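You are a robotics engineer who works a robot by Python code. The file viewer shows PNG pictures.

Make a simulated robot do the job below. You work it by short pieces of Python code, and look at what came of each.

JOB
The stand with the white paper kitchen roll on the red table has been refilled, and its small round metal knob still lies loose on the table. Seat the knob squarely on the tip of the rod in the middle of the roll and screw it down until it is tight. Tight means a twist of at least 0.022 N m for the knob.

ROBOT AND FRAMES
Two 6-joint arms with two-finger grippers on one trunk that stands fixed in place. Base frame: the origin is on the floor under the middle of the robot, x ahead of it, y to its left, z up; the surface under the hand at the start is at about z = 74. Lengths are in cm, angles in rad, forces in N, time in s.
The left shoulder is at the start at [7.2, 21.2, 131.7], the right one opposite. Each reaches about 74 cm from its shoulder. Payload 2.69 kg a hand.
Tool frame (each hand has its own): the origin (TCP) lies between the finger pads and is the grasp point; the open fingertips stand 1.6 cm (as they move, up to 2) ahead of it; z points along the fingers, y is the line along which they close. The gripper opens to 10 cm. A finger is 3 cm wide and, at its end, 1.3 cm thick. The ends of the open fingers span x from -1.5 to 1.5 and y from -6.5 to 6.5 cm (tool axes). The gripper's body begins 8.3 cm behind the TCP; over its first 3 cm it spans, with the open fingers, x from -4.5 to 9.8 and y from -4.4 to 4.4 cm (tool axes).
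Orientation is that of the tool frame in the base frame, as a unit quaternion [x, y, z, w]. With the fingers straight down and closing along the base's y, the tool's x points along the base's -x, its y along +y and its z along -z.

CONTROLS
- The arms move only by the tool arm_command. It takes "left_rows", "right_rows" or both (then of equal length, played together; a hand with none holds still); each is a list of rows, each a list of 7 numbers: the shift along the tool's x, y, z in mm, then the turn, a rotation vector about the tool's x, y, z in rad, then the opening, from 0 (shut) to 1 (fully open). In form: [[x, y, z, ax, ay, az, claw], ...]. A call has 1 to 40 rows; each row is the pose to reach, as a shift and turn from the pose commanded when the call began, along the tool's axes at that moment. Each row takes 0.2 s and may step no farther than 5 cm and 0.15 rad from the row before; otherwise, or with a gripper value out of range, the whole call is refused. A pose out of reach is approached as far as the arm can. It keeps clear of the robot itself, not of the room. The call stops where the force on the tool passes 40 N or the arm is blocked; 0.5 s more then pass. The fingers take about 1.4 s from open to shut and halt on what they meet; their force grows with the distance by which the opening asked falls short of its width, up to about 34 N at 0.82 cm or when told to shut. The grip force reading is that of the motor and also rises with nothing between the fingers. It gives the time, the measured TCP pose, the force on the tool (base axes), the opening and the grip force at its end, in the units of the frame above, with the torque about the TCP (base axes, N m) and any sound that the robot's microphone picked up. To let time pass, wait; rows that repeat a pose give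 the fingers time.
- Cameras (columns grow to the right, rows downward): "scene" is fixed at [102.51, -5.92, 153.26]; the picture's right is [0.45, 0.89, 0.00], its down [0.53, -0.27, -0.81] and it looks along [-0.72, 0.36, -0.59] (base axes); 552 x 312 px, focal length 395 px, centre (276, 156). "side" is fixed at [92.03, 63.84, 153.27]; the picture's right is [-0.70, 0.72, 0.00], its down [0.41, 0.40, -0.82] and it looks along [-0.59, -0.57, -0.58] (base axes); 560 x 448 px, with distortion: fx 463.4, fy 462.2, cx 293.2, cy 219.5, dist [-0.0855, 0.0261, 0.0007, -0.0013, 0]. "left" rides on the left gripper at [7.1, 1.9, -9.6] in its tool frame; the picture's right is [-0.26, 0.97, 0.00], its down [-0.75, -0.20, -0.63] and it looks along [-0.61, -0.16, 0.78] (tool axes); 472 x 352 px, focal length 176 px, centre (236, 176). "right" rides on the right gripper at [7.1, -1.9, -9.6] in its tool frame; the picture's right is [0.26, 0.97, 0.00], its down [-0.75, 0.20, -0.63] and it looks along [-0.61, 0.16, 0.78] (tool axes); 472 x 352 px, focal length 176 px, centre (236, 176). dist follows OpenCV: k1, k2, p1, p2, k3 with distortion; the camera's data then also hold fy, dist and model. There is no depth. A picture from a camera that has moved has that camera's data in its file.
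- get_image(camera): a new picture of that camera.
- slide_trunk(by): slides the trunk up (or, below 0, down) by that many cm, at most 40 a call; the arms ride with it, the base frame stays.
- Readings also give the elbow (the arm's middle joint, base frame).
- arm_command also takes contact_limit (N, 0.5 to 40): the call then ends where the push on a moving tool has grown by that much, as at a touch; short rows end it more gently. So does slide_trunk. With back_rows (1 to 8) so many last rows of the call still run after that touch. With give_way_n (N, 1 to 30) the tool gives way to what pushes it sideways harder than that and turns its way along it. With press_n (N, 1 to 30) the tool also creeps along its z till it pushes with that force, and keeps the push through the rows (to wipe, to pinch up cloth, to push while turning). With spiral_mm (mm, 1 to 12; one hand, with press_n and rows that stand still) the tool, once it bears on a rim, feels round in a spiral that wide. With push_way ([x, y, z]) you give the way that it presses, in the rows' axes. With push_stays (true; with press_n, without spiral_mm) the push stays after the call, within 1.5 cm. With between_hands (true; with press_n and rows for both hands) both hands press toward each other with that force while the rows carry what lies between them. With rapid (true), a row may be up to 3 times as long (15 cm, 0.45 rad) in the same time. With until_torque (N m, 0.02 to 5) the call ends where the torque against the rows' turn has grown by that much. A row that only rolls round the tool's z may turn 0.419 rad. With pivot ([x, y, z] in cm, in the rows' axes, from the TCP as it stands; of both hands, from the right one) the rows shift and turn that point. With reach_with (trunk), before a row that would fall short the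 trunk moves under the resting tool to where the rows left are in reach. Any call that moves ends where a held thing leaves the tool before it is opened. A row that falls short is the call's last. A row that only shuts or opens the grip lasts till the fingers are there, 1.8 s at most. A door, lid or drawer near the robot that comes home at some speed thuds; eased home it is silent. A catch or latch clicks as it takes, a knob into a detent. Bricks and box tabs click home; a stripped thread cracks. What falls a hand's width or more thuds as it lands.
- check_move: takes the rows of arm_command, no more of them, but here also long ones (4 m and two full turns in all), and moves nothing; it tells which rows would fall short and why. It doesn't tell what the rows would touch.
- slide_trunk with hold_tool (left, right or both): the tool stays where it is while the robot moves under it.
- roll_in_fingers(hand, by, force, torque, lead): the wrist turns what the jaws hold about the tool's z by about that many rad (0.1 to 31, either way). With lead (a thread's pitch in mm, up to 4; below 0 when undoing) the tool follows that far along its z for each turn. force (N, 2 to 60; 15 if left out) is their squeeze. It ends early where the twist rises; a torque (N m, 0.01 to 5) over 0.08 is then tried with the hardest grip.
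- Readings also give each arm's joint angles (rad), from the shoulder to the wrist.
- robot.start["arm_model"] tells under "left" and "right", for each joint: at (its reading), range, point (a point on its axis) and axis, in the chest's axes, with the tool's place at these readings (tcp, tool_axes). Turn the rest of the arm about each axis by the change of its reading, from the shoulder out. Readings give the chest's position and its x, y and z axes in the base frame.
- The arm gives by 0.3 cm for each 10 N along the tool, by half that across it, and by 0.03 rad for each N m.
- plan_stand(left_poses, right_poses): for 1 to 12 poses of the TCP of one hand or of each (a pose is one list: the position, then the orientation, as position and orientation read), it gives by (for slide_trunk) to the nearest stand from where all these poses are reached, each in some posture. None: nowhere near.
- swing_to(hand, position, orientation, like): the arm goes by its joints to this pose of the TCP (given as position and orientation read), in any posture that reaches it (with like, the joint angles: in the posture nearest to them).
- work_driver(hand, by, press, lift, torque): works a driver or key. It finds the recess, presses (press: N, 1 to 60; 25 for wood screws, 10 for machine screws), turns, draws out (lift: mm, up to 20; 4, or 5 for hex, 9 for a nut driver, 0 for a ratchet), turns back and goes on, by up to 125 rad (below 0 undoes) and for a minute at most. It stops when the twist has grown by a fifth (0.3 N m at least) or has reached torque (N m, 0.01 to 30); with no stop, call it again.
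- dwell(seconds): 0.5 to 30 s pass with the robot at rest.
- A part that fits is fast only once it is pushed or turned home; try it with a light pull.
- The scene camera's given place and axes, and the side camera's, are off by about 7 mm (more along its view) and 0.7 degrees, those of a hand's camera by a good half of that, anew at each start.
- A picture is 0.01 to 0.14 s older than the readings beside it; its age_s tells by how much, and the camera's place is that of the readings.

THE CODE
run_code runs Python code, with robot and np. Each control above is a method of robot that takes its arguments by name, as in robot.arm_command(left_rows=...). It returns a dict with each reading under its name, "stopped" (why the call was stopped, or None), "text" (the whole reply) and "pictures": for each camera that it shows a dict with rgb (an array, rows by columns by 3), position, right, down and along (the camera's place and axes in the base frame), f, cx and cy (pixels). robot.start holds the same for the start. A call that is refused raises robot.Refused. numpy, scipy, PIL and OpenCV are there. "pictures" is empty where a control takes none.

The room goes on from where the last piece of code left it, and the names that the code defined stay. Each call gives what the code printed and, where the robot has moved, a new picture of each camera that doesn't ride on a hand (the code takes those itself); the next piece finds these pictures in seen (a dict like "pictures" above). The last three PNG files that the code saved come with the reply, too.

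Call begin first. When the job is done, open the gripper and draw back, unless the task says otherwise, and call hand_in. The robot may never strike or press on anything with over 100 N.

Request:
begin()

```text
The code runs in /workdir/runs/start0.
clock: 0.0
left_position: [26.86, 27.03, 125.52]
left_orientation: [0.001, 1.0, 0.0, 0.0]
left_force: [0.7, -0.8, 0.5]
left_ft_torque: [0.03, 0.01, 0.01]
left_grip_width: 10.01
left_finger_force: 0.0
left_joint angles: [0.096, 2.391, 0.0, 2.217, -0.815, 1.197, -2.658]
left_elbow: [8.57, 40.95, 152.83]
right_position: [52.76, 0.75, 133.59]
right_orientation: [0.002, 1.0, 0.0, 0.0]
right_force: [0.4, 0.3, 0.3]
right_ft_torque: [-0.01, 0.0, 0.0]
right_grip_width: 10.0
right_finger_force: 0.0
right_joint angles: [2.0, 0.122, 0.0, 0.103, -2.731, 2.011, -2.784]
right_elbow: [33.5, -11.33, 146.3]
trunk travel left (down, up): [-87.5, 6.5]
chest position: [-0.04, 0.03, 131.8]
chest axes: [[1.0, -0.0004, -0.0001], [0.0004, 1.0, -0.0001], [0.0001, 0.0001, 1.0]]
at 0 s; pictures: scene, side
```

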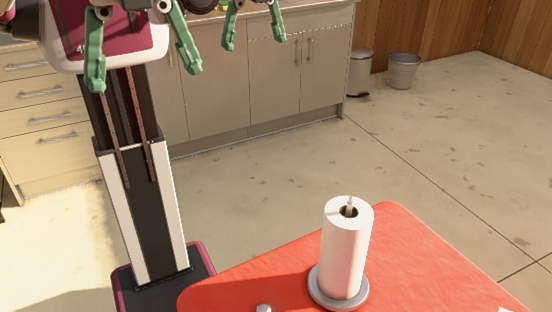

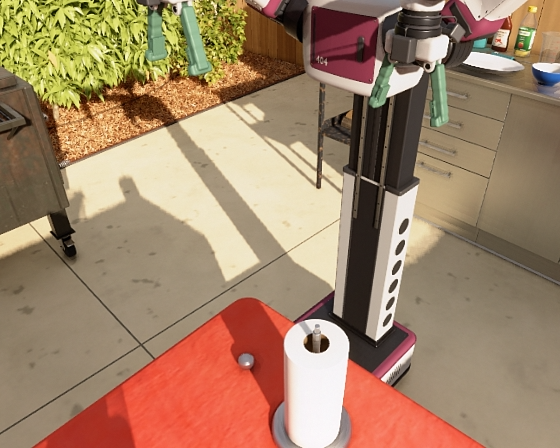

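```python
from PIL import Image
print(robot.start.keys())
print(robot.start['arm_model'])
for k,v in robot.start['pictures'].items():
    print(k,{a:b for a,b in v.items() if a!='rgb'})
def save(p,name,scale=2,box=None):
    im=Image.fromarray(np.asarray(p['rgb']).astype(np.uint8))
    if box: im=im.crop(box)
    im=im.resize((int(im.width*scale),int(im.height*scale)),Image.BICUBIC)
    im.save(name)
r=robot.get_image(camera='left');print(r['text']);L=r['pictures']['left']
r=robot.get_image(camera='right');R=r['pictures']['right']
print({a:b for a,b in R.items() if a!='rgb'})
save(L,'l.png');save(R,'r.png')
save(robot.start['pictures']['side'],'s.png',4,(200,290,400,448))
```

```text
dict_keys(['stopped', 'text', 'clock', 'left_position', 'left_orientation', 'left_force', 'left_ft_torque', 'left_grip_width', 'left_finger_force', 'left_joint angles', 'left_elbow', 'right_position', 'right_orientation', 'right_force', 'right_ft_torque', 'right_grip_width', 'right_finger_force', 'right_joint angles', 'right_elbow', 'trunk travel left (down, up)', 'chest position', 'chest axes', 'pictures', 'arm_model'])
{'left': {'at': [0.09687, 2.39162, 0.0, 2.21587, -0.81524, 1.1973, -2.65831], 'range': [[-1.15192, 2.96706], [-0.40143, 2.56563], [0.0, 0.0], [0.03491, 2.51327], [-2.86234, 2.86234], [-2.00713, 2.00713], [-3.00197, 3.00197]], 'point': [[6.98, 14.78, 0.01], [7.16, 21.2, 0.02], [6.75, 27.09, 6.31], [8.52, 40.75, 21.26], [16.27, 38.94, 20.27], [26.81, 26.97, 14.43], [26.81, 26.97, 8.93]], 'axis': [[0.0, -0.9553, -0.2957], [0.9953, -0.0286, 0.0925], [0.0, 0.0, 0.0], [0.0839, 0.7306, -0.6776], [-0.8243, 0.433, 0.3647], [0.4651, 0.8853, 0.0002], [-0.0002, -0.0001, 1.0]], 'slides': [False, False, False, False, False, False, False], 'tcp': [26.82, 26.98, -6.07], 'tool_axes': [[-1.0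, 0.0004, -0.0002], [0.0004, 1.0, 0.0001], [0.0002, 0.0001, -1.0]]}, 'right': {'at': [1.99927, 0.122, 0.0, 0.10228, -2.73092, 2.00992, -2.7845], 'range': [[-1.15192, 2.96706], [-0.40143, 2.56563], [0.0, 0.0], [0.03491, 2.51327], [-2.86234, 2.86234], [-2.00713, 2.00713], [-3.00197, 3.00197]], 'point': [[6.98, -14.82, 0.0], [8.71, -20.45, 2.57], [16.43, -17.95, 5.49], [33.31, -11.37, 14.7], [41.09, -9.65, 15.62], [52.67, 0.74, 22.43], [52.68, 0.74, 16.93]], 'axis': [[0.0, -0.9554, 0.2954], [0.4157, -0.2687, -0.8689], [0.0, 0.0, 0.0], [0.161, -0.9186, 0.361], [0.848, 0.3159, 0.4255], [-0.3492, 0.9371, 0.0003], [0.0003, 0.0004, -1.0]], 'slides': [False, False, False, False, False, False, False], 'tcp': [52.68, 0.75, 1.93], 'tool_axes': [[-1.0, 0.0005, -0.0003], [0.0005, 1.0, 0.0004], [0.0003, 0.0004, -1.0]]}}
scene {'position': array([102.51,  -5.92, 153.26]), 'right': array([0.4483, 0.8939, 0.    ]), 'down': array([ 0.5286, -0.2651, -0.8065]), 'along': array([-0.7209,  0.3615, -0.5913]), 'f': 395.3, 'cx': 276.0, 'cy': 156.0, 'age_s': 0.099}
right {'position': array([ 45.61,  -1.12, 143.28]), 'right': array([-2.559e-01,  9.667e-01,  5.000e-04]), 'down': array([0.7512, 0.1986, 0.6296]), 'along': array([ 0.6085,  0.1615, -0.777 ]), 'f': 175.6, 'cx': 236.0, 'cy': 176.0, 'age_s': 0.038}
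left {'position': array([ 19.9 ,  28.95, 135.06]), 'right': array([ 2.580e-01,  9.662e-01, -5.000e-04]), 'down': array([ 0.7509, -0.2001,  0.6294]), 'along': array([ 0.608 , -0.1627, -0.7771]), 'f': 175.6, 'cx': 236.0, 'cy': 176.0, 'age_s': 0.037}
side {'position': array([ 92.03,  63.84, 153.27]), 'right': array([-0.6976,  0.7165,  0.    ]), 'down': array([ 0.412 ,  0.4012, -0.8181]), 'along': array([-0.5861, -0.5707, -0.5751]), 'f': 463.4, 'cx': 293.2, 'cy': 219.5, 'fy': 462.2, 'dist': array([-0.0855,  0.0261,  0.0007, -0.0013,  0.    ]), 'model': 'radial', 'age_s': 0.09}
taken
{'position': array([ 45.61,  -1.12, 143.28]), 'right': array([-2.559e-01,  9.667e-01,  5.000e-04]), 'down': array([0.7512, 0.1986, 0.6296]), 'along': array([ 0.6085,  0.1615, -0.777 ]), 'f': 175.6, 'cx': 236.0, 'cy': 176.0, 'age_s': 0.038}
at 0 s; pictures: l.png, r.png, s.png
```

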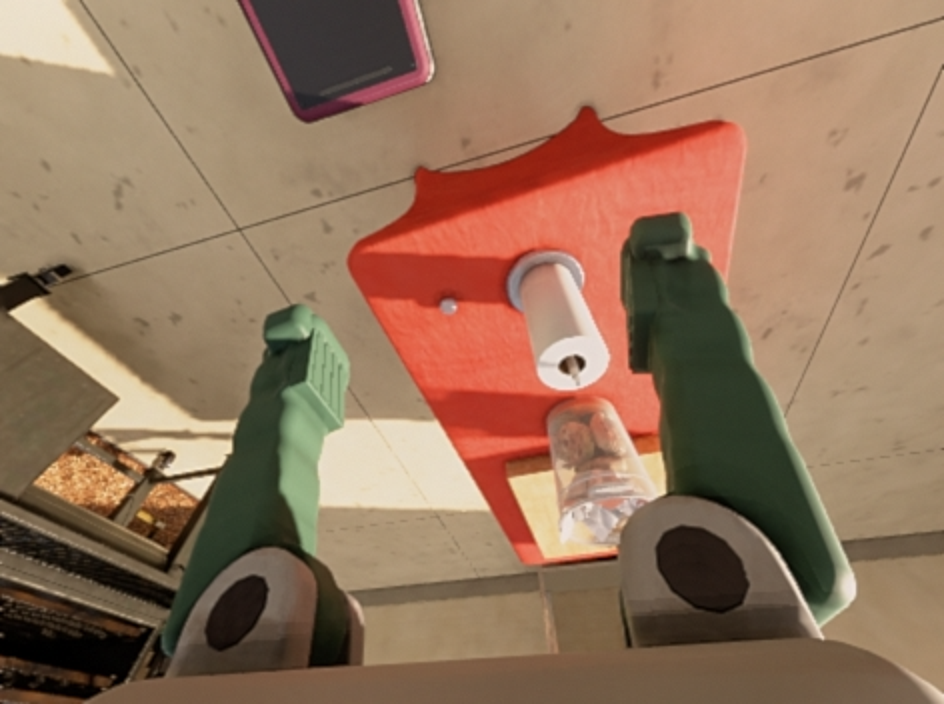

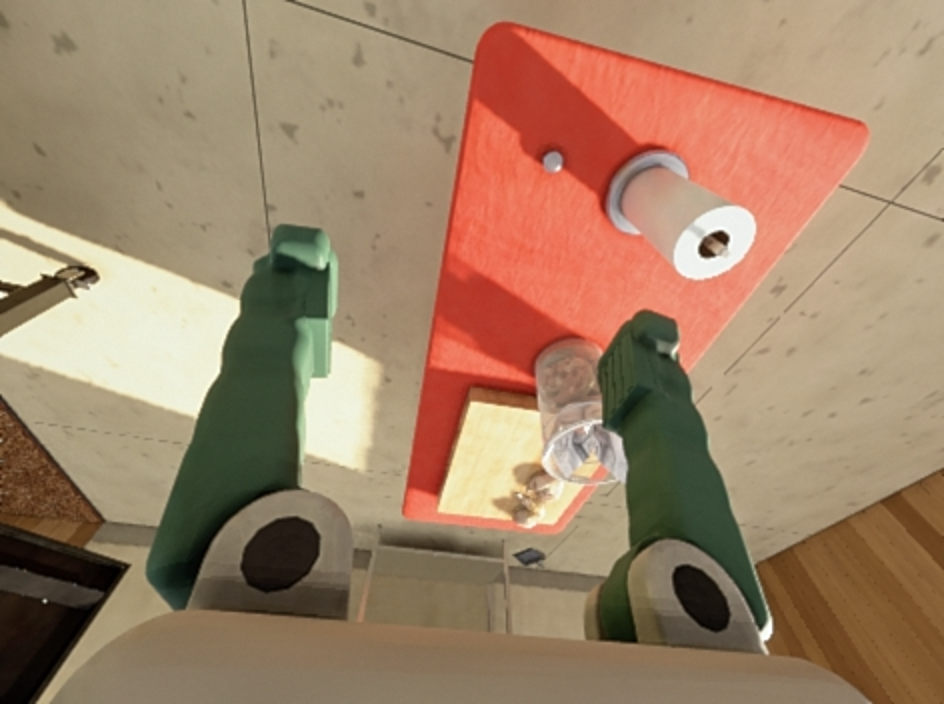

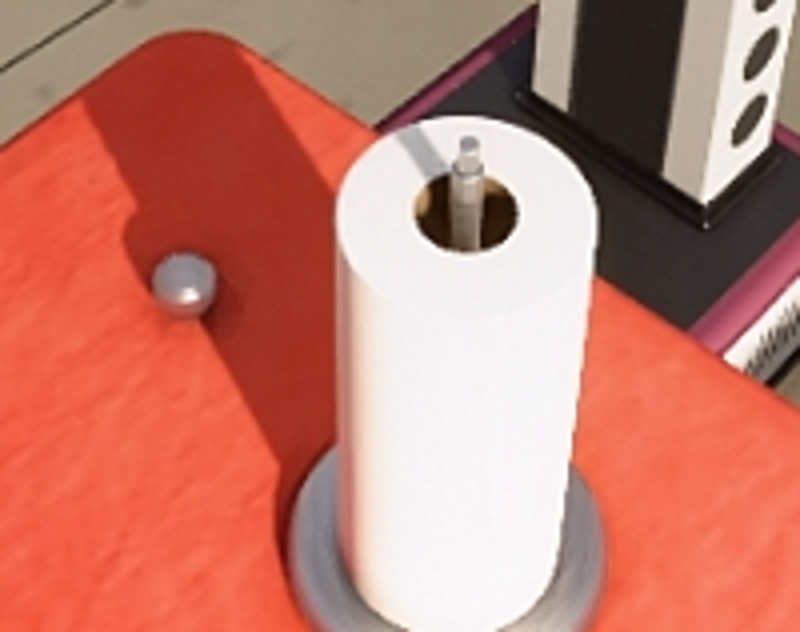

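```python
import cv2
from scipy.spatial.transform import Rotation as Rot
def ray(p,u,v):
    if 'dist' in p:
        K=np.array([[p['f'],0,p['cx']],[0,p['fy'],p['cy']],[0,0,1]])
        x,y=cv2.undistortPoints(np.array([[[u,v]]],float),K,np.array(p['dist']))[0,0]
    else:
        x=(u-p['cx'])/p['f'];y=(v-p['cy'])/p['f']
    d=np.array(p['along'])+x*np.array(p['right'])+y*np.array(p['down'])
    return np.array(p['position'],float),d/np.linalg.norm(d)
def proj(p,X):
    d=np.array(X)-np.array(p['position'])
    c=np.array([d@p['right'],d@p['down'],d@p['along']])
    if 'dist' in p:
        K=np.array([[p['f'],0,p['cx']],[0,p['fy'],p['cy']],[0,0,1]])
        return cv2.projectPoints(c.reshape(1,3),np.zeros(3),np.zeros(3),K,np.array(p['dist']))[0][0,0]
    return np.array([p['cx']+p['f']*c[0]/c[2],p['cy']+p['f']*c[1]/c[2]])
def tri(obs):
    A=np.zeros((3,3));b=np.zeros(3)
    for p,u,v in obs:
        o,d=ray(p,u,v);M=np.eye(3)-np.outer(d,d);A+=M;b+=M@o
    X=np.linalg.solve(A,b)
    return X,[np.round(proj(p,X)-[u,v],1) for p,u,v in obs]
def onz(p,u,v,z):
    o,d=ray(p,u,v);return o+d*(z-o[2])/d[2]
S0=robot.start['pictures']['side'];C0=robot.start['pictures']['scene']
print(tri([(S0,246,361.5),(L,224,153),(R,276.5,80.5),(C0,263.5,310)]))
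print(tri([(S0,317.5,326),(L,289,192),(R,363.5,126),(C0,350.5,197)]))
save(C0,'c.png',5,(230,180,400,312))
save(R,'r.png',6,(250,50,400,160))
save(L,'l.png',6,(200,110,330,210))
```

```text
(array([55.03532942, 14.77325503, 73.85369408]), [array([2.1, 2.4]), array([0.7, 0.1]), array([-4.1,  1.1]), array([ 0.1, -4.8])])
(array([ 55.75313233,  34.11453117, 100.51926826]), [array([2.6, 2.8]), array([-0.6, -0.8]), array([-5. ,  2.1]), array([-0.7, -5.1])])
at 0 s; pictures: c.png, r.png, l.png
```

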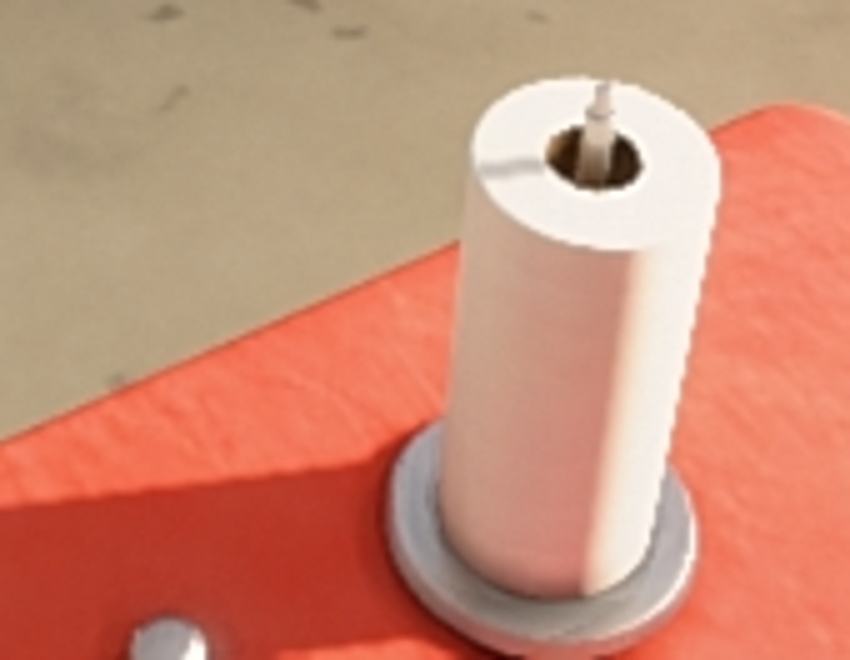

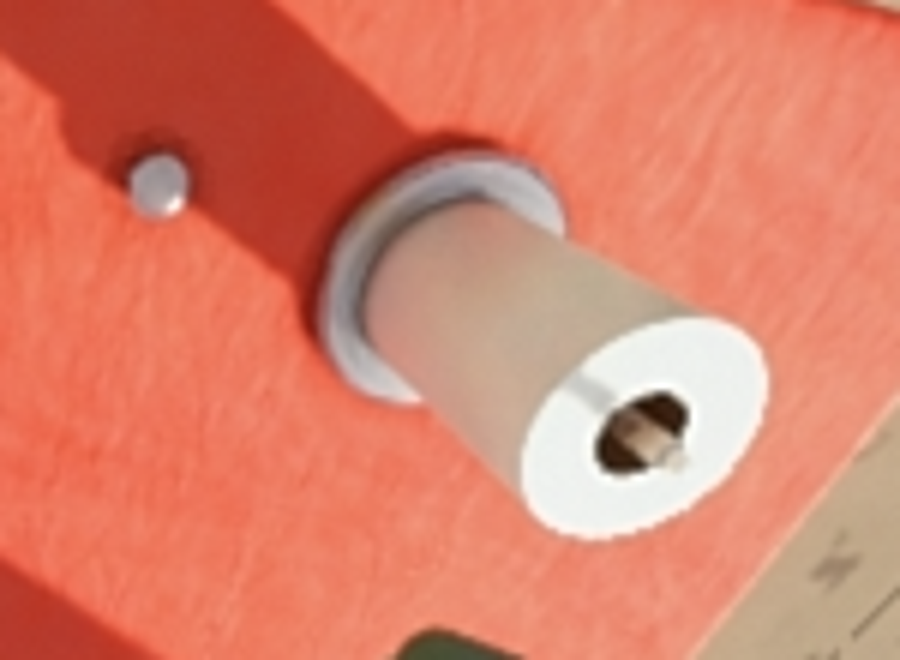

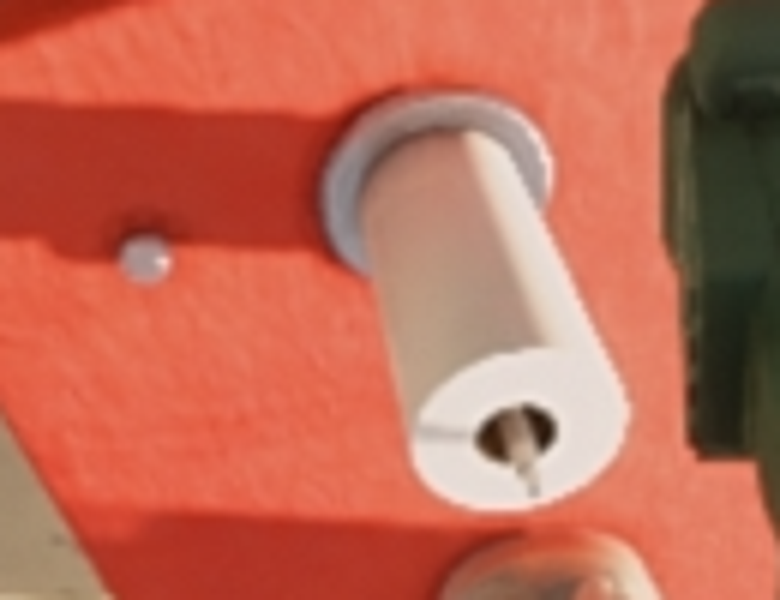

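```python
qd=[0,1,0,0]
print(robot.plan_stand(left_poses=[[55,14.8,75.5]+qd,[55.7,34.1,102]+qd,[55.7,34.1,112]+qd,[55,14.8,112]+qd])['text'])
print(robot.plan_stand(left_poses=[[55,14.8,75.5]+qd])['text'])
print(robot.plan_stand(left_poses=[[55.7,34.1,102]+qd])['text'])
```

```text
by: None
by: -30.0
by: -10.0
at 0 s; pictures: scene, side
```

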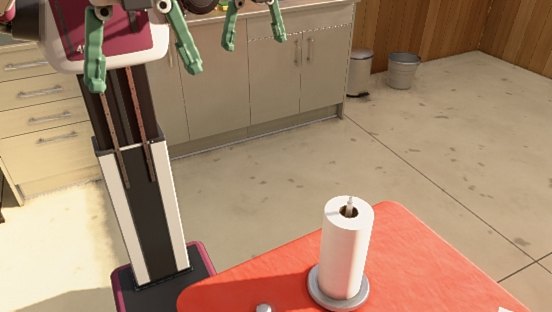

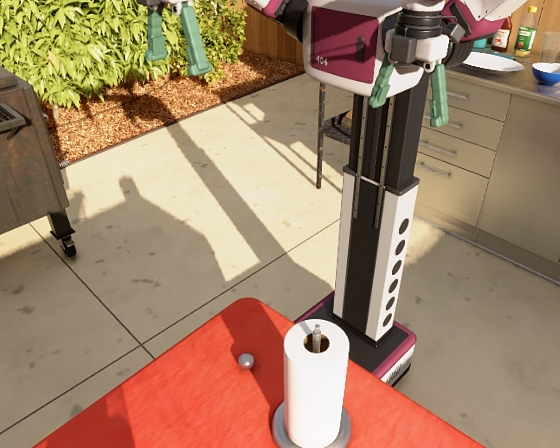

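```python
from scipy.optimize import least_squares
AM=robot.start['arm_model']
def fk(hand,q,chest=None,pts=False):
    m=AM[hand];T=np.eye(4);P=[]
    for i in range(7):
        ax=np.array(m['axis'][i],float)
        p=np.array(m['point'][i],float)
        P.append(T[:3,:3]@p+T[:3,3])
        if np.linalg.norm(ax)<.5: continue
        ax/=np.linalg.norm(ax)
        Rm=Rot.from_rotvec(ax*(q[i]-m['at'][i])).as_matrix()
        Ti=np.eye(4);Ti[:3,:3]=Rm;Ti[:3,3]=p-Rm@p
        T=T@Ti
    c=np.zeros(3) if chest is None else np.array(chest)
    pos=T[:3,:3]@np.array(m['tcp'])+T[:3,3]+c
    Rm=T[:3,:3]@np.array(m['tool_axes']).T
    if pts: return pos,Rm,np.array(P)+c
    return pos,Rm
def ik(hand,pos,Rm,chest,q0):
    m=AM[hand];idx=[0,1,3,4,5,6]
    lo=np.array([m['range'][i][0] for i in idx]);hi=np.array([m['range'][i][1] for i in idx])
    def f(x):
        q=np.zeros(7);q[idx]=x
        p,Rr=fk(hand,q,chest)
        return np.r_[p-pos,20*Rot.from_matrix(Rr@Rm.T).as_rotvec()]
    x0=np.clip(np.array(q0)[idx],lo+1e-3,hi-1e-3)
    s=least_squares(f,x0,bounds=(lo,hi))
    q=np.zeros(7);q[idx]=s.x
    return q,np.linalg.norm(s.fun)
def iks(hand,pos,Rm,chest,n=30):
    rng=np.random.default_rng(0);out=[]
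    rg=np.array(AM[hand]['range'])
    for k in range(n):
        q,e=ik(hand,np.array(pos,float),Rm,chest,rng.uniform(rg[:,0],rg[:,1]))
        if e<0.05 and not any(np.abs(q-o).max()<0.05 for o in out): out.append(q)
    return out
Rd=Rot.from_quat([0,1,0,0]).as_matrix()
def Rz(a): return Rot.from_rotvec([0,0,a]).as_matrix()
np.set_printoptions(precision=3,suppress=True,linewidth=150)
for pos,cz in [([55,14.8,75.5],101.8),([55,14.8,90],111.8),([55.7,34.1,102],121.8),([55.7,34.1,102],116.8)]:
    print(pos,cz)
    for q in iks('left',pos,Rd,[0,0,cz],16):
        print(q,fk('left',q,[0,0,cz],True)[2][3])
```

```text
[55, 14.8, 75.5] 101.8
[ 0.963  0.242  0.     1.067 -2.848  2.    -2.967] [33.694 23.531 88.599]
[55, 14.8, 90] 111.8
[55.7, 34.1, 102] 121.8
[ 1.032  0.698  0.     0.86  -2.612  1.983  2.988] [ 32.787  34.895 115.241]
[55.7, 34.1, 102] 116.8
at 0 s; pictures: none, as the robot has not moved
```

```python
import time
t=time.time()
for hand,name,xy in [('left','knob',[55,14.8]),('left','rod',[55.7,34.1])]:
    print(hand,name)
    for dz in [-42,-38,-34,-30,-26,-22,-18,-14,-10,-6,-2,2]:
        sol=iks(hand,xy+[dz],Rz(0.5)@Rd,[0,0,0],8)
        print(dz,[np.round(q,2).tolist() for q in sol])
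print(time.time()-t)
```

```text
left knob
-42 [[0.9, -0.07, 0.0, 0.62, 0.06, -1.47, 0.78]]
-38 [[0.86, -0.07, 0.0, 0.86, 0.05, -1.67, 0.78]]
-34 [[0.87, -0.06, 0.0, 1.01, 0.06, -1.83, 0.79]]
-30 [[0.91, -0.05, 0.0, 1.11, 0.09, -1.97, 0.8]]
-26 [[0.97, 0.24, 0.0, 1.07, -2.85, 2.01, -2.47]]
-22 []
-18 []
-14 []
-10 []
-6 []
-2 []
2 []
left rod
-42 []
-38 [[0.94, 0.54, 0.0, 0.36, -2.7, 1.4, -2.94]]
-34 [[0.89, 0.58, 0.0, 0.61, -2.68, 1.59, -2.87]]
-30 [[0.9, 0.61, 0.0, 0.74, -2.65, 1.73, -2.84]]
-26 [[0.94, 0.65, 0.0, 0.81, -2.63, 1.84, -2.81]]
-22 [[0.99, 0.68, 0.0, 0.85, -2.62, 1.94, -2.8]]
-18 []
-14 []
-10 []
-6 []
-2 []
2 []
9.95798945426941
at 0 s; pictures: none, as the robot has not moved
```

```python
st=dict(robot.start)
def upd(r):
    global st
    for k,v in r.items():
        if k not in('pictures',): st[k]=v
    return r
def pose(h): return np.array(st[h+'_position'],float),Rot.from_quat(st[h+'_orientation']).as_matrix()
def Ry(a): return Rot.from_rotvec([0,a,0]).as_matrix()
def Rx(a): return Rot.from_rotvec([a,0,0]).as_matrix()
ch=np.array(st['chest position'])
def preview(h,q1,n=8):
    q0=np.array(st[h+'_joint angles'])
    for s in np.linspace(0,1,n):
        p,Rm,P=fk(h,q0+s*(q1-q0),st['chest position'],True)
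        print(round(s,2),'tcp',p.round(0),'z',Rm[:,2].round(2),'elbow',P[3].round(0),'wrist',P[5].round(0))
qr,e=ik('right',np.array([42,-28,112.]),Ry(-0.5)@Rd,ch,[0.9,0.3,0,1,-0.3,-1.5,0]);print(qr,e);preview('right',qr)
ql,e=ik('left',np.array([50,14,114.]),Ry(-0.6)@Rd,ch,[0.9,0.0,0,1,0,-1.5,0]);print(ql,e);preview('left',ql)
```

```text
[ 0.27   0.674  0.     2.513  0.792 -2.007  0.699] 2.191381235559958
0.0 tcp [ 53.   1. 134.] z [ 0.  0. -1.] elbow [ 33. -11. 147.] wrist [ 53.   1. 154.]
0.14 tcp [ 62.   8. 140.] z [ 0.39  0.66 -0.65] elbow [ 36. -15. 141.] wrist [ 54.  -6. 154.]
0.29 tcp [ 65.   4. 153.] z [0.55 0.83 0.11] elbow [ 38. -20. 134.] wrist [ 53. -14. 151.]
0.43 tcp [ 63. -11. 160.] z [0.59 0.46 0.66] elbow [ 37. -24. 128.] wrist [ 51. -21. 147.]
0.57 tcp [ 62. -27. 156.] z [ 0.73 -0.02  0.69] elbow [ 34. -28. 122.] wrist [ 47. -27. 142.]
0.71 tcp [ 62. -35. 143.] z [ 0.94 -0.2   0.27] elbow [ 30. -32. 117.] wrist [ 43. -31. 137.]
0.86 tcp [ 57. -33. 126.] z [ 0.94 -0.04 -0.34] elbow [ 24. -36. 113.] wrist [ 38. -32. 133.]
1.0 tcp [ 42. -29. 112.] z [ 0.5   0.09 -0.86] elbow [ 17. -39. 111.] wrist [ 32. -31. 130.]
[ 0.667 -0.353  0.     2.012 -0.459 -2.007 -0.007] 0.2847950303839499
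0.0 tcp [ 27.  27. 126.] z [-0. -0. -1.] elbow [  8.  41. 153.] wrist [ 27.  27. 146.]
0.14 tcp [ 36.  20. 131.] z [ 0.42 -0.58 -0.7 ] elbow [  9.  47. 144.] wrist [ 27.  31. 145.]
0.29 tcp [ 42.  19. 141.] z [ 0.66 -0.75 -0.04] elbow [ 12.  50. 134.] wrist [ 28.  34. 142.]
0.43 tcp [ 46.  26. 149.] z [ 0.74 -0.43  0.51] elbow [ 16.  48. 124.] wrist [ 31.  35. 138.]
0.57 tcp [ 50.  36. 146.] z [0.79 0.13 0.6 ] elbow [ 20.  41. 116.] wrist [ 33.  33. 134.]
0.71 tcp [ 54.  39. 135.] z [0.85 0.49 0.2 ] elbow [ 24.  32. 111.] wrist [ 36.  29. 131.]
0.86 tcp [ 55.  30. 122.] z [ 0.83  0.41 -0.39] elbow [ 26.  20. 109.] wrist [ 38.  22. 130.]
1.0 tcp [ 50.  14. 114.] z [ 0.57  0.01 -0.82] elbow [ 24.   9. 112.] wrist [ 38.  14. 131.]
at 0 s; pictures: none, as the robot has not moved
```

```python
qr=np.array([0.6,0.55,0,1.5,0,-1.3,0]);preview('right',qr);print(fk('right',qr,ch))
ql=np.array([0.85,0.0,0,1.35,0,-1.6,0.3]);preview('left',ql);print(fk('left',ql,ch))
```

```text
0.0 tcp [ 53.   1. 134.] z [ 0.  0. -1.] elbow [ 33. -11. 147.] wrist [ 53.   1. 154.]
0.14 tcp [ 61.   6. 136.] z [ 0.3   0.53 -0.79] elbow [ 36. -15. 142.] wrist [ 55.  -5. 152.]
0.29 tcp [ 67.   5. 143.] z [ 0.54  0.8  -0.28] elbow [ 37. -18. 137.] wrist [ 56. -11. 149.]
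0.43 tcp [ 71.  -4. 150.] z [0.72 0.66 0.24] elbow [ 38. -22. 131.] wrist [ 56. -17. 145.]
0.57 tcp [ 73. -19. 151.] z [0.84 0.23 0.5 ] elbow [ 36. -25. 126.] wrist [ 55. -24. 140.]
0.71 tcp [ 72. -34. 143.] z [ 0.9  -0.23  0.36] elbow [ 34. -28. 121.] wrist [ 53. -29. 135.]
0.86 tcp [ 68. -44. 129.] z [ 0.88 -0.47 -0.06] elbow [ 30. -31. 117.] wrist [ 50. -34. 131.]
1.0 tcp [ 61. -46. 114.] z [ 0.7  -0.43 -0.57] elbow [ 26. -34. 114.] wrist [ 47. -37. 126.]
(array([ 61.206, -46.193, 114.296]), array([[-0.7  ,  0.14 ,  0.7  ],
       [-0.257,  0.865, -0.43 ],
       [-0.666, -0.481, -0.57 ]]))
0.0 tcp [ 27.  27. 126.] z [-0. -0. -1.] elbow [  8.  41. 153.] wrist [ 27.  27. 146.]
0.14 tcp [ 37.  21. 133.] z [ 0.45 -0.54 -0.71] elbow [  9.  47. 146.] wrist [ 28.  32. 147.]
0.29 tcp [ 45.  23. 145.] z [ 0.72 -0.69 -0.08] elbow [ 12.  49. 137.] wrist [ 30.  37. 146.]
0.43 tcp [ 51.  33. 151.] z [ 0.83 -0.38  0.42] elbow [ 16.  49. 128.] wrist [ 34.  41. 143.]
0.57 tcp [ 56.  44. 147.] z [0.87 0.11 0.47] elbow [ 21.  44. 121.] wrist [ 39.  42. 138.]
0.71 tcp [ 63.  46. 134.] z [0.91 0.4  0.09] elbow [ 26.  37. 116.] wrist [ 44.  38. 132.]
0.86 tcp [ 67.  36. 119.] z [ 0.84  0.29 -0.45] elbow [ 30.  28. 114.] wrist [ 50.  30. 128.]
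1.0 tcp [ 63.  17. 108.] z [ 0.53 -0.04 -0.85] elbow [ 31.  18. 115.] wrist [ 52.  17. 126.]
(array([ 63.395,  16.706, 108.426]), array([[-0.846, -0.029,  0.532],
       [-0.058,  0.998, -0.038],
       [-0.53 , -0.063, -0.846]]))
at 0 s; pictures: none, as the robot has not moved
```

```python
def swing(h,q):
    p,Rm=fk(h,q,st['chest position'])
    r=upd(robot.swing_to(hand=h,position=p.tolist(),orientation=Rot.from_matrix(Rm).as_quat().tolist(),like=list(map(float,q))))
    return r
r=swing('right',np.array([0.6,0.45,0,1.75,0,-1.4,0]));print(r['text'])
ql=np.array([0.85,-0.05,0,1.65,0,-1.85,0.1]);preview('left',ql)
r=swing('left',ql);print(r['text'])
```

```text
Traceback (most recent call last):
  File "code8", line 6, in <module>
    r=swing('right',np.array([0.6,0.45,0,1.75,0,-1.4,0]));print(r['text'])
  File "code8", line 4, in swing
    r=upd(robot.swing_to(hand=h,position=p.tolist(),orientation=Rot.from_matrix(Rm).as_quat().tolist(),like=list(map(float,q))))
          ~~~~~~~~~~~~~~^^^^^^^^^^^^^^^^^^^^^^^^^^^^^^^^^^^^^^^^^^^^^^^^^^^^^^^^^^^^^^^^^^^^^^^^^^^^^^^^^^^^^^^^^^^^^^^^^^^^^^^
Refused: it found no way there; nothing moved
at 0 s; pictures: scene, side
```

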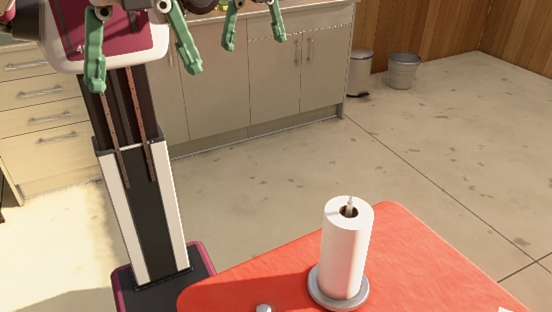

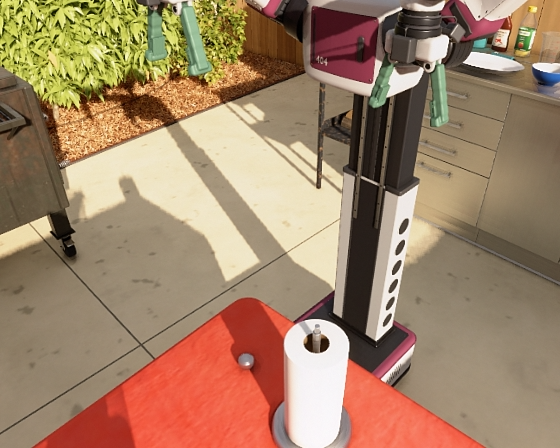

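```python
def swing_n(h,q1,n):
    q0=np.array(st[h+'_joint angles'])
    for s in np.linspace(0,1,n+1)[1:]:
        r=swing(h,q0+s*(q1-q0))
        print(h,round(s,2),r['stopped'],r[h+'_position'],r[h+'_joint angles'])
    return r
r=swing_n('right',np.array([0.6,0.45,0,1.75,0,-1.4,0]),3)
```

```text
Traceback (most recent call last):
  File "code9", line 8, in <module>
    r=swing_n('right',np.array([0.6,0.45,0,1.75,0,-1.4,0]),3)
  File "code9", line 5, in swing_n
    r=swing(h,q0+s*(q1-q0))
  File "code8", line 4, in swing
    r=upd(robot.swing_to(hand=h,position=p.tolist(),orientation=Rot.from_matrix(Rm).as_quat().tolist(),like=list(map(float,q))))
          ~~~~~~~~~~~~~~^^^^^^^^^^^^^^^^^^^^^^^^^^^^^^^^^^^^^^^^^^^^^^^^^^^^^^^^^^^^^^^^^^^^^^^^^^^^^^^^^^^^^^^^^^^^^^^^^^^^^^^
Refused: it found no way there; nothing moved
at 0 s; pictures: scene, side
```

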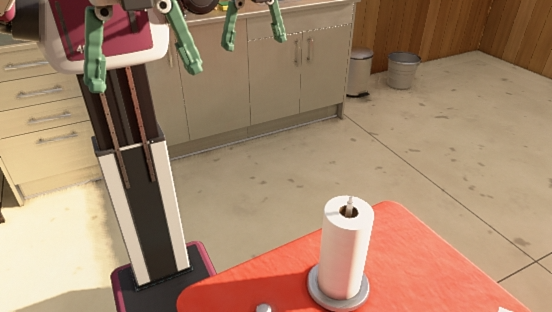

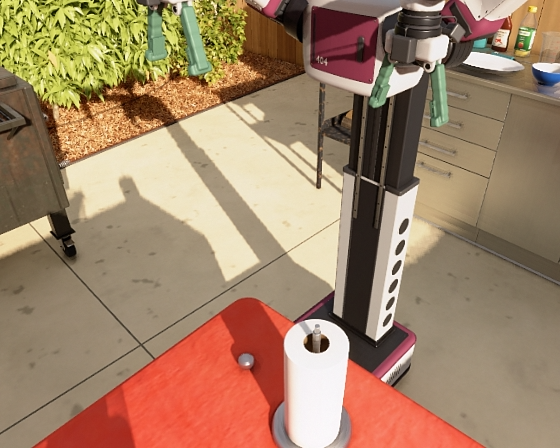

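```python
def mkrows(h,pos,Rm=None,claw=None,step=2.5,astep=0.1,hold=0):
    p0,R0=pose(h)
    if Rm is None: Rm=R0
    if claw is None: claw=grip[h]
    d=R0.T@(np.array(pos,float)-p0);rv=Rot.from_matrix(R0.T@Rm).as_rotvec()
    n=int(max(1,np.ceil(np.linalg.norm(d)/step),np.ceil(np.linalg.norm(rv)/astep)))
    rows=[list(map(float,np.r_[d*10*s,rv*s,claw])) for s in np.linspace(0,1,n+1)[1:]]
    return rows+[rows[-1]]*hold
grip={'left':1.0,'right':1.0}
def brief(r,h):
    p,Rm=pose(h)
    print(h,'t',r.get('clock'),'stop',r['stopped'],'p',p,'z',Rm[:,2],'x',Rm[:,0],'F',r[h+'_force'],'w',r[h+'_grip_width'],'q',r[h+'_joint angles'],'chest',r['chest position'][2])
def move(h,pos,Rm=None,claw=None,step=2.5,astep=0.1,hold=0,quiet=False,**kw):
    rows=mkrows(h,pos,Rm,claw,step,astep,hold)
    if claw is not None: grip[h]=claw
    r=upd(robot.arm_command(**{h+'_rows':rows},**kw))
    if not quiet: brief(r,h)
    return r
def check(h,pos,Rm=None,**kw):
    return robot.check_move(**{h+'_rows':mkrows(h,pos,Rm,**kw)})['text']
print(check('right',[58,-20,130],Ry(-0.7)@Rd))
print(ik('right',np.array([58,-20,130.]),Ry(-0.7)@Rd,ch,st['right_joint angles']))
print(check('right',[56,-8,132],Ry(-0.5)@Rd))
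print(ik('right',np.array([56,-8,132.]),Ry(-0.5)@Rd,ch,st['right_joint angles']))
```

```text
right hand would fall short: row 1, 2, 3, 4, 5, 6, 7, 8, 9 (row 1: joint 3, 5 at its end (1 is at the shoulder); short by 2.1 cm and 0.07 rad; the last pose is in reach with the trunk moved by 5.0 cm; with reach_with the robot looks for a place from which the rows are in reach)
(array([ 1.141,  0.587,  0.   ,  1.615, -2.589,  2.007, -2.817]), np.float64(0.2604422638154382))
right hand would fall short: row 1, 2, 3, 4, 5, 6 (row 1: joint 3, 5 at its end (1 is at the shoulder); short by 1.4 cm and 0.07 rad; the last pose is in reach with the trunk moved by -20.0 cm; with reach_with the robot looks for a place from which the rows are in reach)
(array([ 1.389,  0.297,  0.   ,  1.247, -2.714,  2.007, -2.779]), np.float64(4.864524614462799))
at 0 s; pictures: scene, side
```

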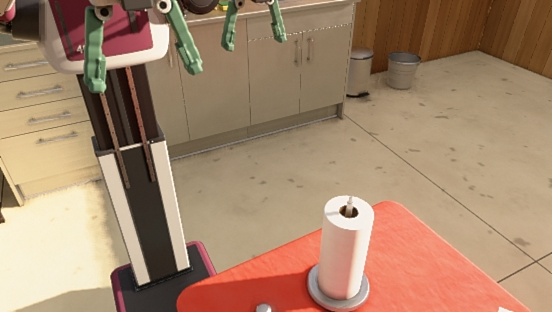

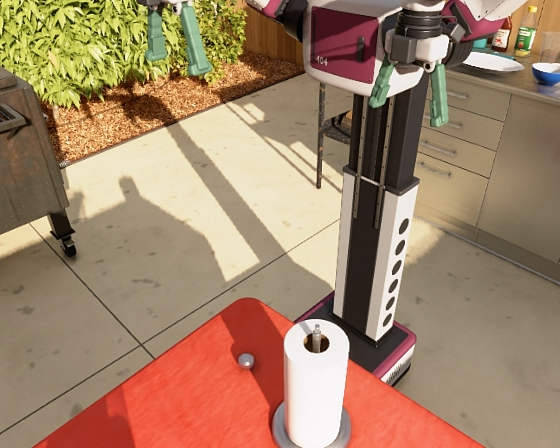

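```python
def jrows(h,q1,n=None,claw=None):
    q0=np.array(st[h+'_joint angles']);p0,R0=fk(h,q0)
    if claw is None: claw=grip[h]
    for n in ([n] if n else range(2,41)):
        rows=[];pp,Rp=p0,R0;ok=True
        for s in np.linspace(0,1,n+1)[1:]:
            p,Rm=fk(h,q0+s*(q1-q0))
            if np.linalg.norm(p-pp)>3.5 or Rot.from_matrix(Rp.T@Rm).magnitude()>0.11: ok=False
            pp,Rp=p,Rm
            rows.append(list(map(float,np.r_[R0.T@(p-p0)*10,Rot.from_matrix(R0.T@Rm).as_rotvec(),claw])))
        if ok: break
    return rows
q1=np.array([1.2,0.5,0,1.2,-2.5,1.4,-2.5]);preview('right',q1,5)
rows=jrows('right',q1);print(len(rows));print(robot.check_move(right_rows=rows)['text'])
```

```text
0.0 tcp [ 53.   1. 134.] z [ 0.  0. -1.] elbow [ 33. -11. 147.] wrist [ 53.   1. 154.]
0.25 tcp [ 60.  -2. 133.] z [ 0.22  0.16 -0.96] elbow [ 36. -16. 142.] wrist [ 55.  -5. 153.]
0.5 tcp [ 65.  -6. 132.] z [ 0.44  0.25 -0.86] elbow [ 38. -20. 137.] wrist [ 56. -11. 150.]
0.75 tcp [ 68. -11. 132.] z [ 0.64  0.28 -0.72] elbow [ 37. -24. 132.] wrist [ 55. -16. 147.]
1.0 tcp [ 68. -15. 132.] z [ 0.79  0.27 -0.55] elbow [ 36. -29. 127.] wrist [ 52. -21. 143.]
11
every row is in reach
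at 0 s; pictures: scene, side
```

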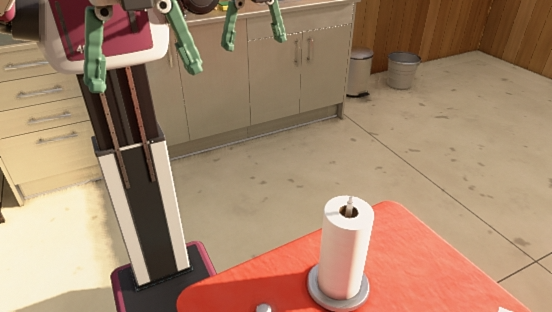

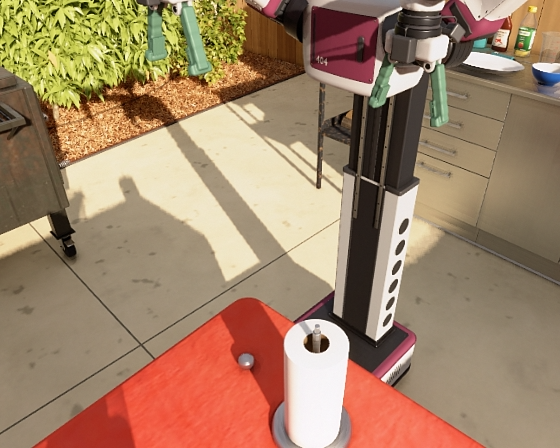

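```python
q1=np.array([0.85,0.55,0,1.7,-2.5,1.3,-2.5]);preview('right',q1,5)
rows=jrows('right',q1);t=robot.check_move(right_rows=rows)['text'];print(t)
if 'every row' in t:
    r=upd(robot.arm_command(right_rows=rows));brief(r,'right')
    ql=np.array([0.85,-0.05,0,1.65,0,-1.75,0.1]);preview('left',ql)
    r=swing_n('left',ql,3)
```

```text
0.0 tcp [ 53.   1. 134.] z [ 0.  0. -1.] elbow [ 33. -11. 147.] wrist [ 53.   1. 154.]
0.25 tcp [ 61.  -3. 132.] z [ 0.28  0.18 -0.94] elbow [ 37. -17. 140.] wrist [ 55.  -6. 151.]
0.5 tcp [ 66.  -8. 130.] z [ 0.55  0.25 -0.8 ] elbow [ 38. -22. 132.] wrist [ 55. -13. 146.]
0.75 tcp [ 67. -13. 129.] z [ 0.76  0.26 -0.6 ] elbow [ 36. -28. 125.] wrist [ 51. -19. 141.]
1.0 tcp [ 63. -16. 128.] z [ 0.88  0.28 -0.39] elbow [ 31. -33. 119.] wrist [ 45. -22. 136.]
every row is in reach
right t 3.2 stop None p [ 62.73 -16.25 127.36] z [ 0.879  0.278 -0.388] x [-0.473  0.392 -0.789] F [0.6, -0.2, 0.0] w 10.0 q [0.85, 0.55, 0.0, 1.698, -2.499, 1.297, -2.505] chest 131.8
0.0 tcp [ 27.  27. 126.] z [-0.  0. -1.] elbow [  9.  41. 153.] wrist [ 27.  27. 146.]
0.14 tcp [ 36.  20. 132.] z [ 0.43 -0.56 -0.71] elbow [  9.  47. 145.] wrist [ 28.  32. 147.]
0.29 tcp [ 43.  21. 144.] z [ 0.68 -0.73 -0.07] elbow [ 12.  49. 136.] wrist [ 29.  36. 146.]
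0.43 tcp [ 48.  30. 152.] z [ 0.78 -0.43  0.45] elbow [ 16.  49. 128.] wrist [ 32.  38. 142.]
0.57 tcp [ 54.  39. 149.] z [0.85 0.06 0.53] elbow [ 21.  44. 121.] wrist [ 37.  38. 138.]
0.71 tcp [ 61.  42. 138.] z [0.93 0.34 0.17] elbow [ 26.  36. 116.] wrist [ 42.  35. 135.]
0.86 tcp [ 65.  32. 125.] z [ 0.91  0.23 -0.36] elbow [ 30.  27. 114.] wrist [ 46.  27. 132.]
1.0 tcp [ 61.  14. 116.] z [ 0.64 -0.12 -0.76] elbow [ 31.  16. 114.] wrist [ 48.  16. 131.]
left 0.33 None [45.15, 23.19, 147.65] [0.307, 2.101, 0.0, 1.965, -2.309, -0.318, 0.459]
Traceback (most recent call last):
  File "code12", line 7, in <module>
    r=swing_n('left',ql,3)
  File "code9", line 5, in swing_n
    r=swing(h,q0+s*(q1-q0))
  File "code8", line 4, in swing
    r=upd(robot.swing_to(hand=h,position=p.tolist(),orientation=Rot.from_matrix(Rm).as_quat().tolist(),like=list(map(float,q))))
          ~~~~~~~~~~~~~~^^^^^^^^^^^^^^^^^^^^^^^^^^^^^^^^^^^^^^^^^^^^^^^^^^^^^^^^^^^^^^^^^^^^^^^^^^^^^^^^^^^^^^^^^^^^^^^^^^^^^^^
Refused: it found no way there; nothing moved
at 7 s; pictures: scene, side
```

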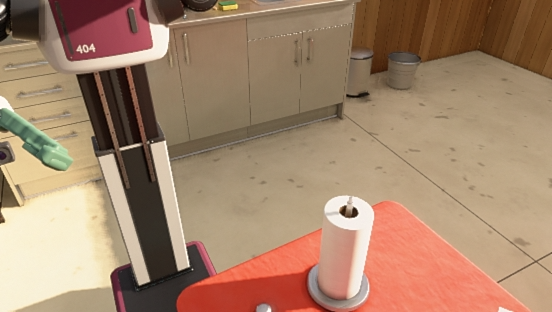

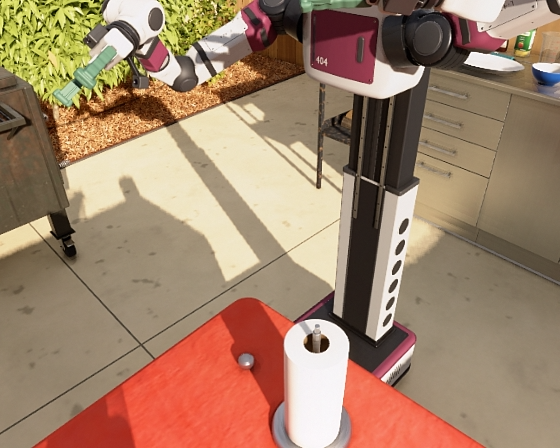

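```python
print(fk('left',np.array(st['left_joint angles']),st['chest position']),pose('left'))
preview('left',ql)
rows=jrows('left',ql);print(len(rows));print(robot.check_move(left_rows=rows)['text'])
```

```text
(array([ 45.128,  23.119, 147.697]), array([[-0.601, -0.326,  0.73 ],
       [-0.528, -0.523, -0.669],
       [ 0.599, -0.788,  0.142]])) (array([ 45.15,  23.19, 147.65]), array([[-0.601, -0.327,  0.73 ],
       [-0.528, -0.523, -0.669],
       [ 0.6  , -0.787,  0.142]]))
0.0 tcp [ 45.  23. 148.] z [ 0.73 -0.67  0.14] elbow [  8.  46. 147.] wrist [ 30.  37. 145.]
0.14 tcp [ 42.  24. 154.] z [ 0.51 -0.64  0.57] elbow [ 11.  49. 139.] wrist [ 31.  37. 143.]
0.29 tcp [ 39.  31. 160.] z [ 0.3  -0.29  0.91] elbow [ 15.  49. 132.] wrist [ 33.  37. 141.]
0.43 tcp [ 40.  41. 159.] z [0.24 0.26 0.93] elbow [ 20.  47. 125.] wrist [ 35.  36. 140.]
0.57 tcp [ 46.  49. 150.] z [0.38 0.71 0.6 ] elbow [ 24.  41. 119.] wrist [ 38.  35. 137.]
0.71 tcp [ 55.  47. 136.] z [0.62 0.79 0.05] elbow [ 28.  34. 116.] wrist [ 42.  31. 135.]
0.86 tcp [ 62.  34. 123.] z [ 0.76  0.44 -0.47] elbow [ 30.  25. 114.] wrist [ 46.  25. 133.]
1.0 tcp [ 61.  14. 116.] z [ 0.64 -0.12 -0.76] elbow [ 30.  16. 114.] wrist [ 48.  16. 131.]
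40
left hand would fall short: row 28 (row 28: joint 4 at its end (1 is at the shoulder); short by 2.1 cm and 4.102 rad; another posture of the arm reaches the last pose; with reach_with the robot looks for a place from which the rows are in reach)
at 7 s; pictures: scene, side
```

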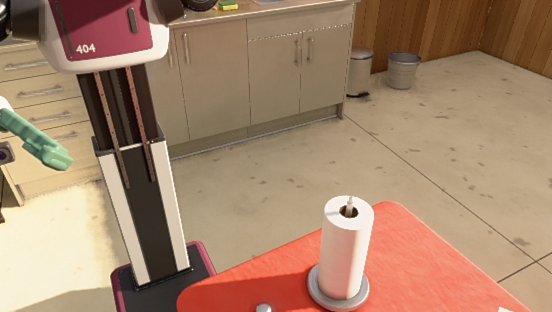

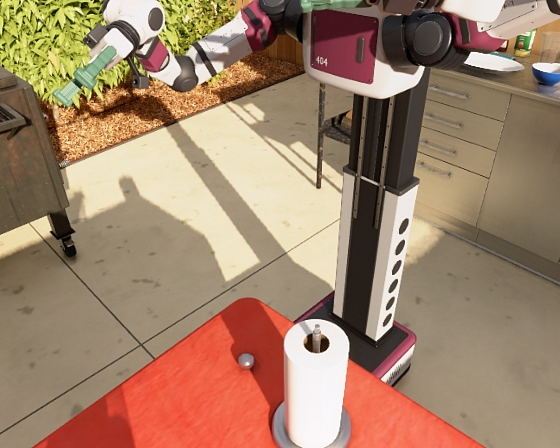

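```python
def try_swing(h,q1,fr=(1,0.7,0.5,0.3)):
    q0=np.array(st[h+'_joint angles'])
    for s in fr:
        try:
            r=swing(h,q0+s*(q1-q0));print('s',s,q0+s*(q1-q0));brief(r,h);return s
        except robot.Refused as e: print(s,e)
    return None
s=try_swing('left',ql)
```

```text
s 1 [ 0.85 -0.05  0.    1.65  0.   -1.75  0.1 ]
left t 11.5 stop None p [ 61.2  13.9 115.6] z [ 0.633 -0.125 -0.764] x [-0.751  0.139 -0.646] F [-1.1, -0.6, 0.6] w 10.01 q [0.855, -0.049, 0.0, 1.653, 0.005, -1.761, 0.101] chest 131.57
at 11 s; pictures: scene, side
```

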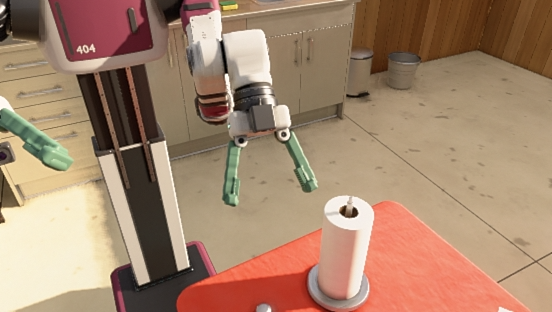

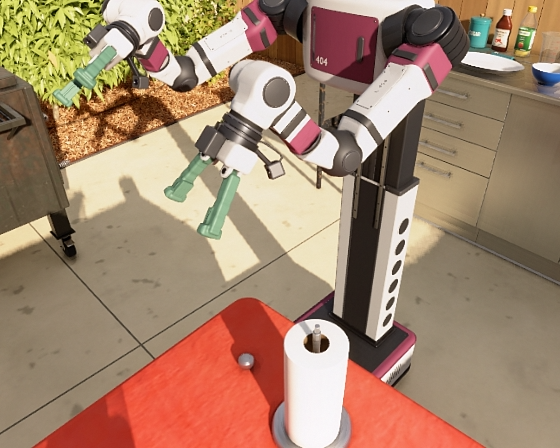

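```python
t=check('left',[55,14,98],Rd);print(t)
if 'every row' in t:
    r=move('left',[55,14,98],Rd,hold=1)
def shot(c):
    return robot.get_image(camera=c)['pictures'][c]
L1=shot('left');save(L1,'l.png',2.5)
```

```text
every row is in reach
left t 13.7 stop None p [55.   13.99 98.04] z [ 0.002  0.004 -1.   ] x [-1.    -0.002 -0.002] F [-0.1, -0.8, -0.6] w 10.01 q [0.883, -0.075, 0.0, 1.005, 0.052, -1.834, 0.302] chest 131.57
at 14 s; pictures: scene, side, l.png
```

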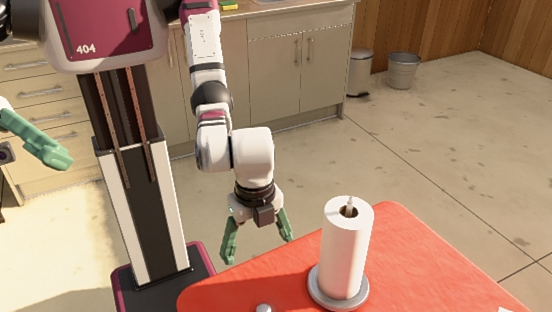

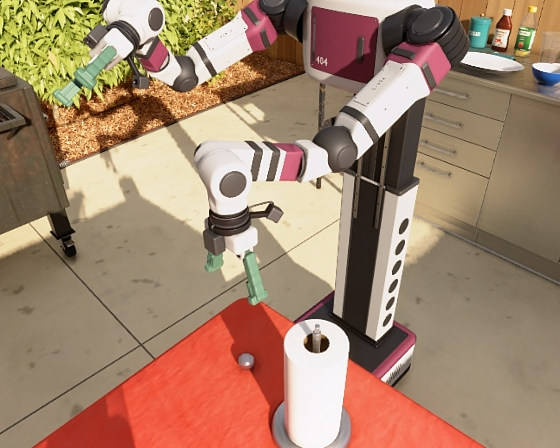

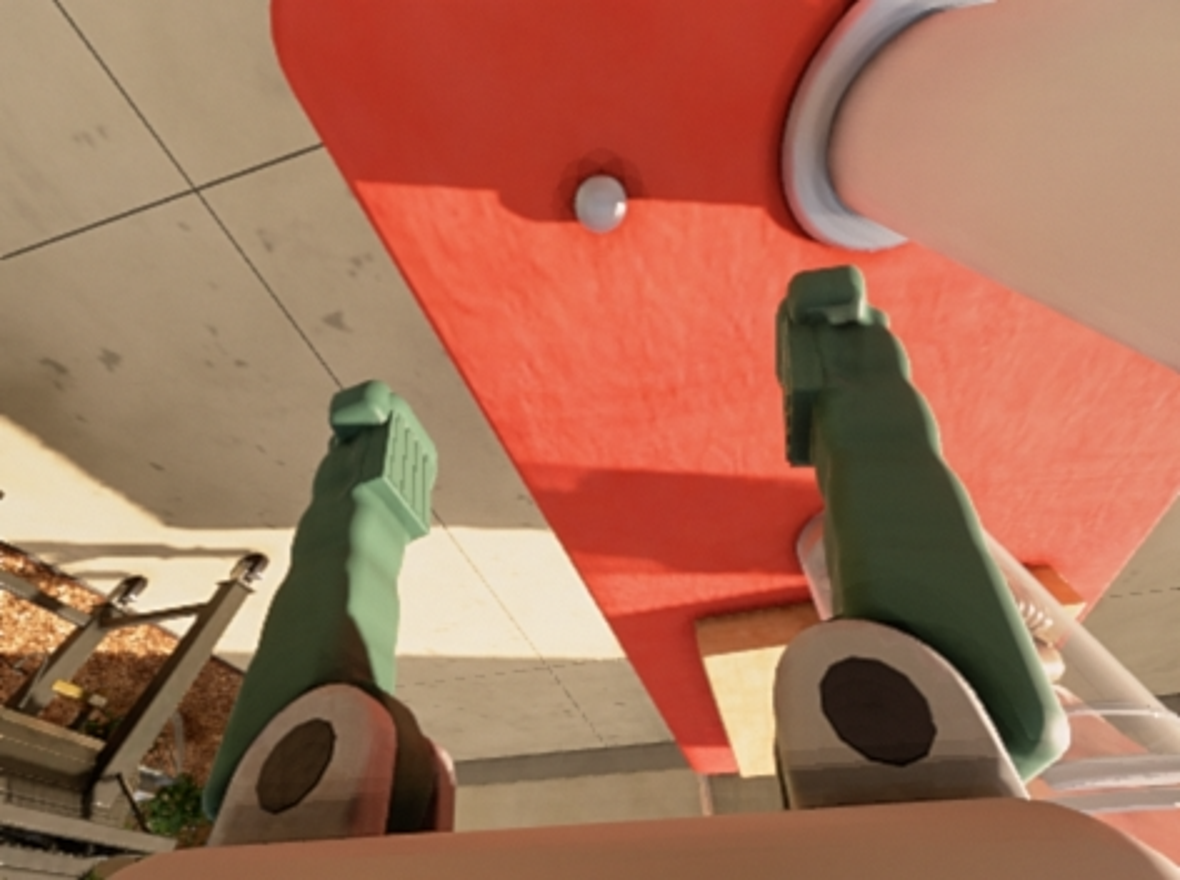

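```python
r=upd(robot.slide_trunk(by=-15));brief(r,'left')
L2=shot('left');save(L2,'l.png',2.5)
u,v=proj(L2,[55,14.8,75.5]);print(u,v)
save(L2,'l2.png',8,(int(u-50),int(v-50),int(u+50),int(v+50)))
```

```text
left t 16.1 stop None p [55.03 14.02 83.11] z [ 0.004  0.004 -1.   ] x [-1.    -0.002 -0.004] F [0.9, 0.5, 0.4] w 10.01 q [0.883, -0.075, 0.0, 1.004, 0.052, -1.831, 0.302] chest 116.73
245.10125287916972 124.09721863172823
at 16 s; pictures: scene, side, l.png, l2.png
```

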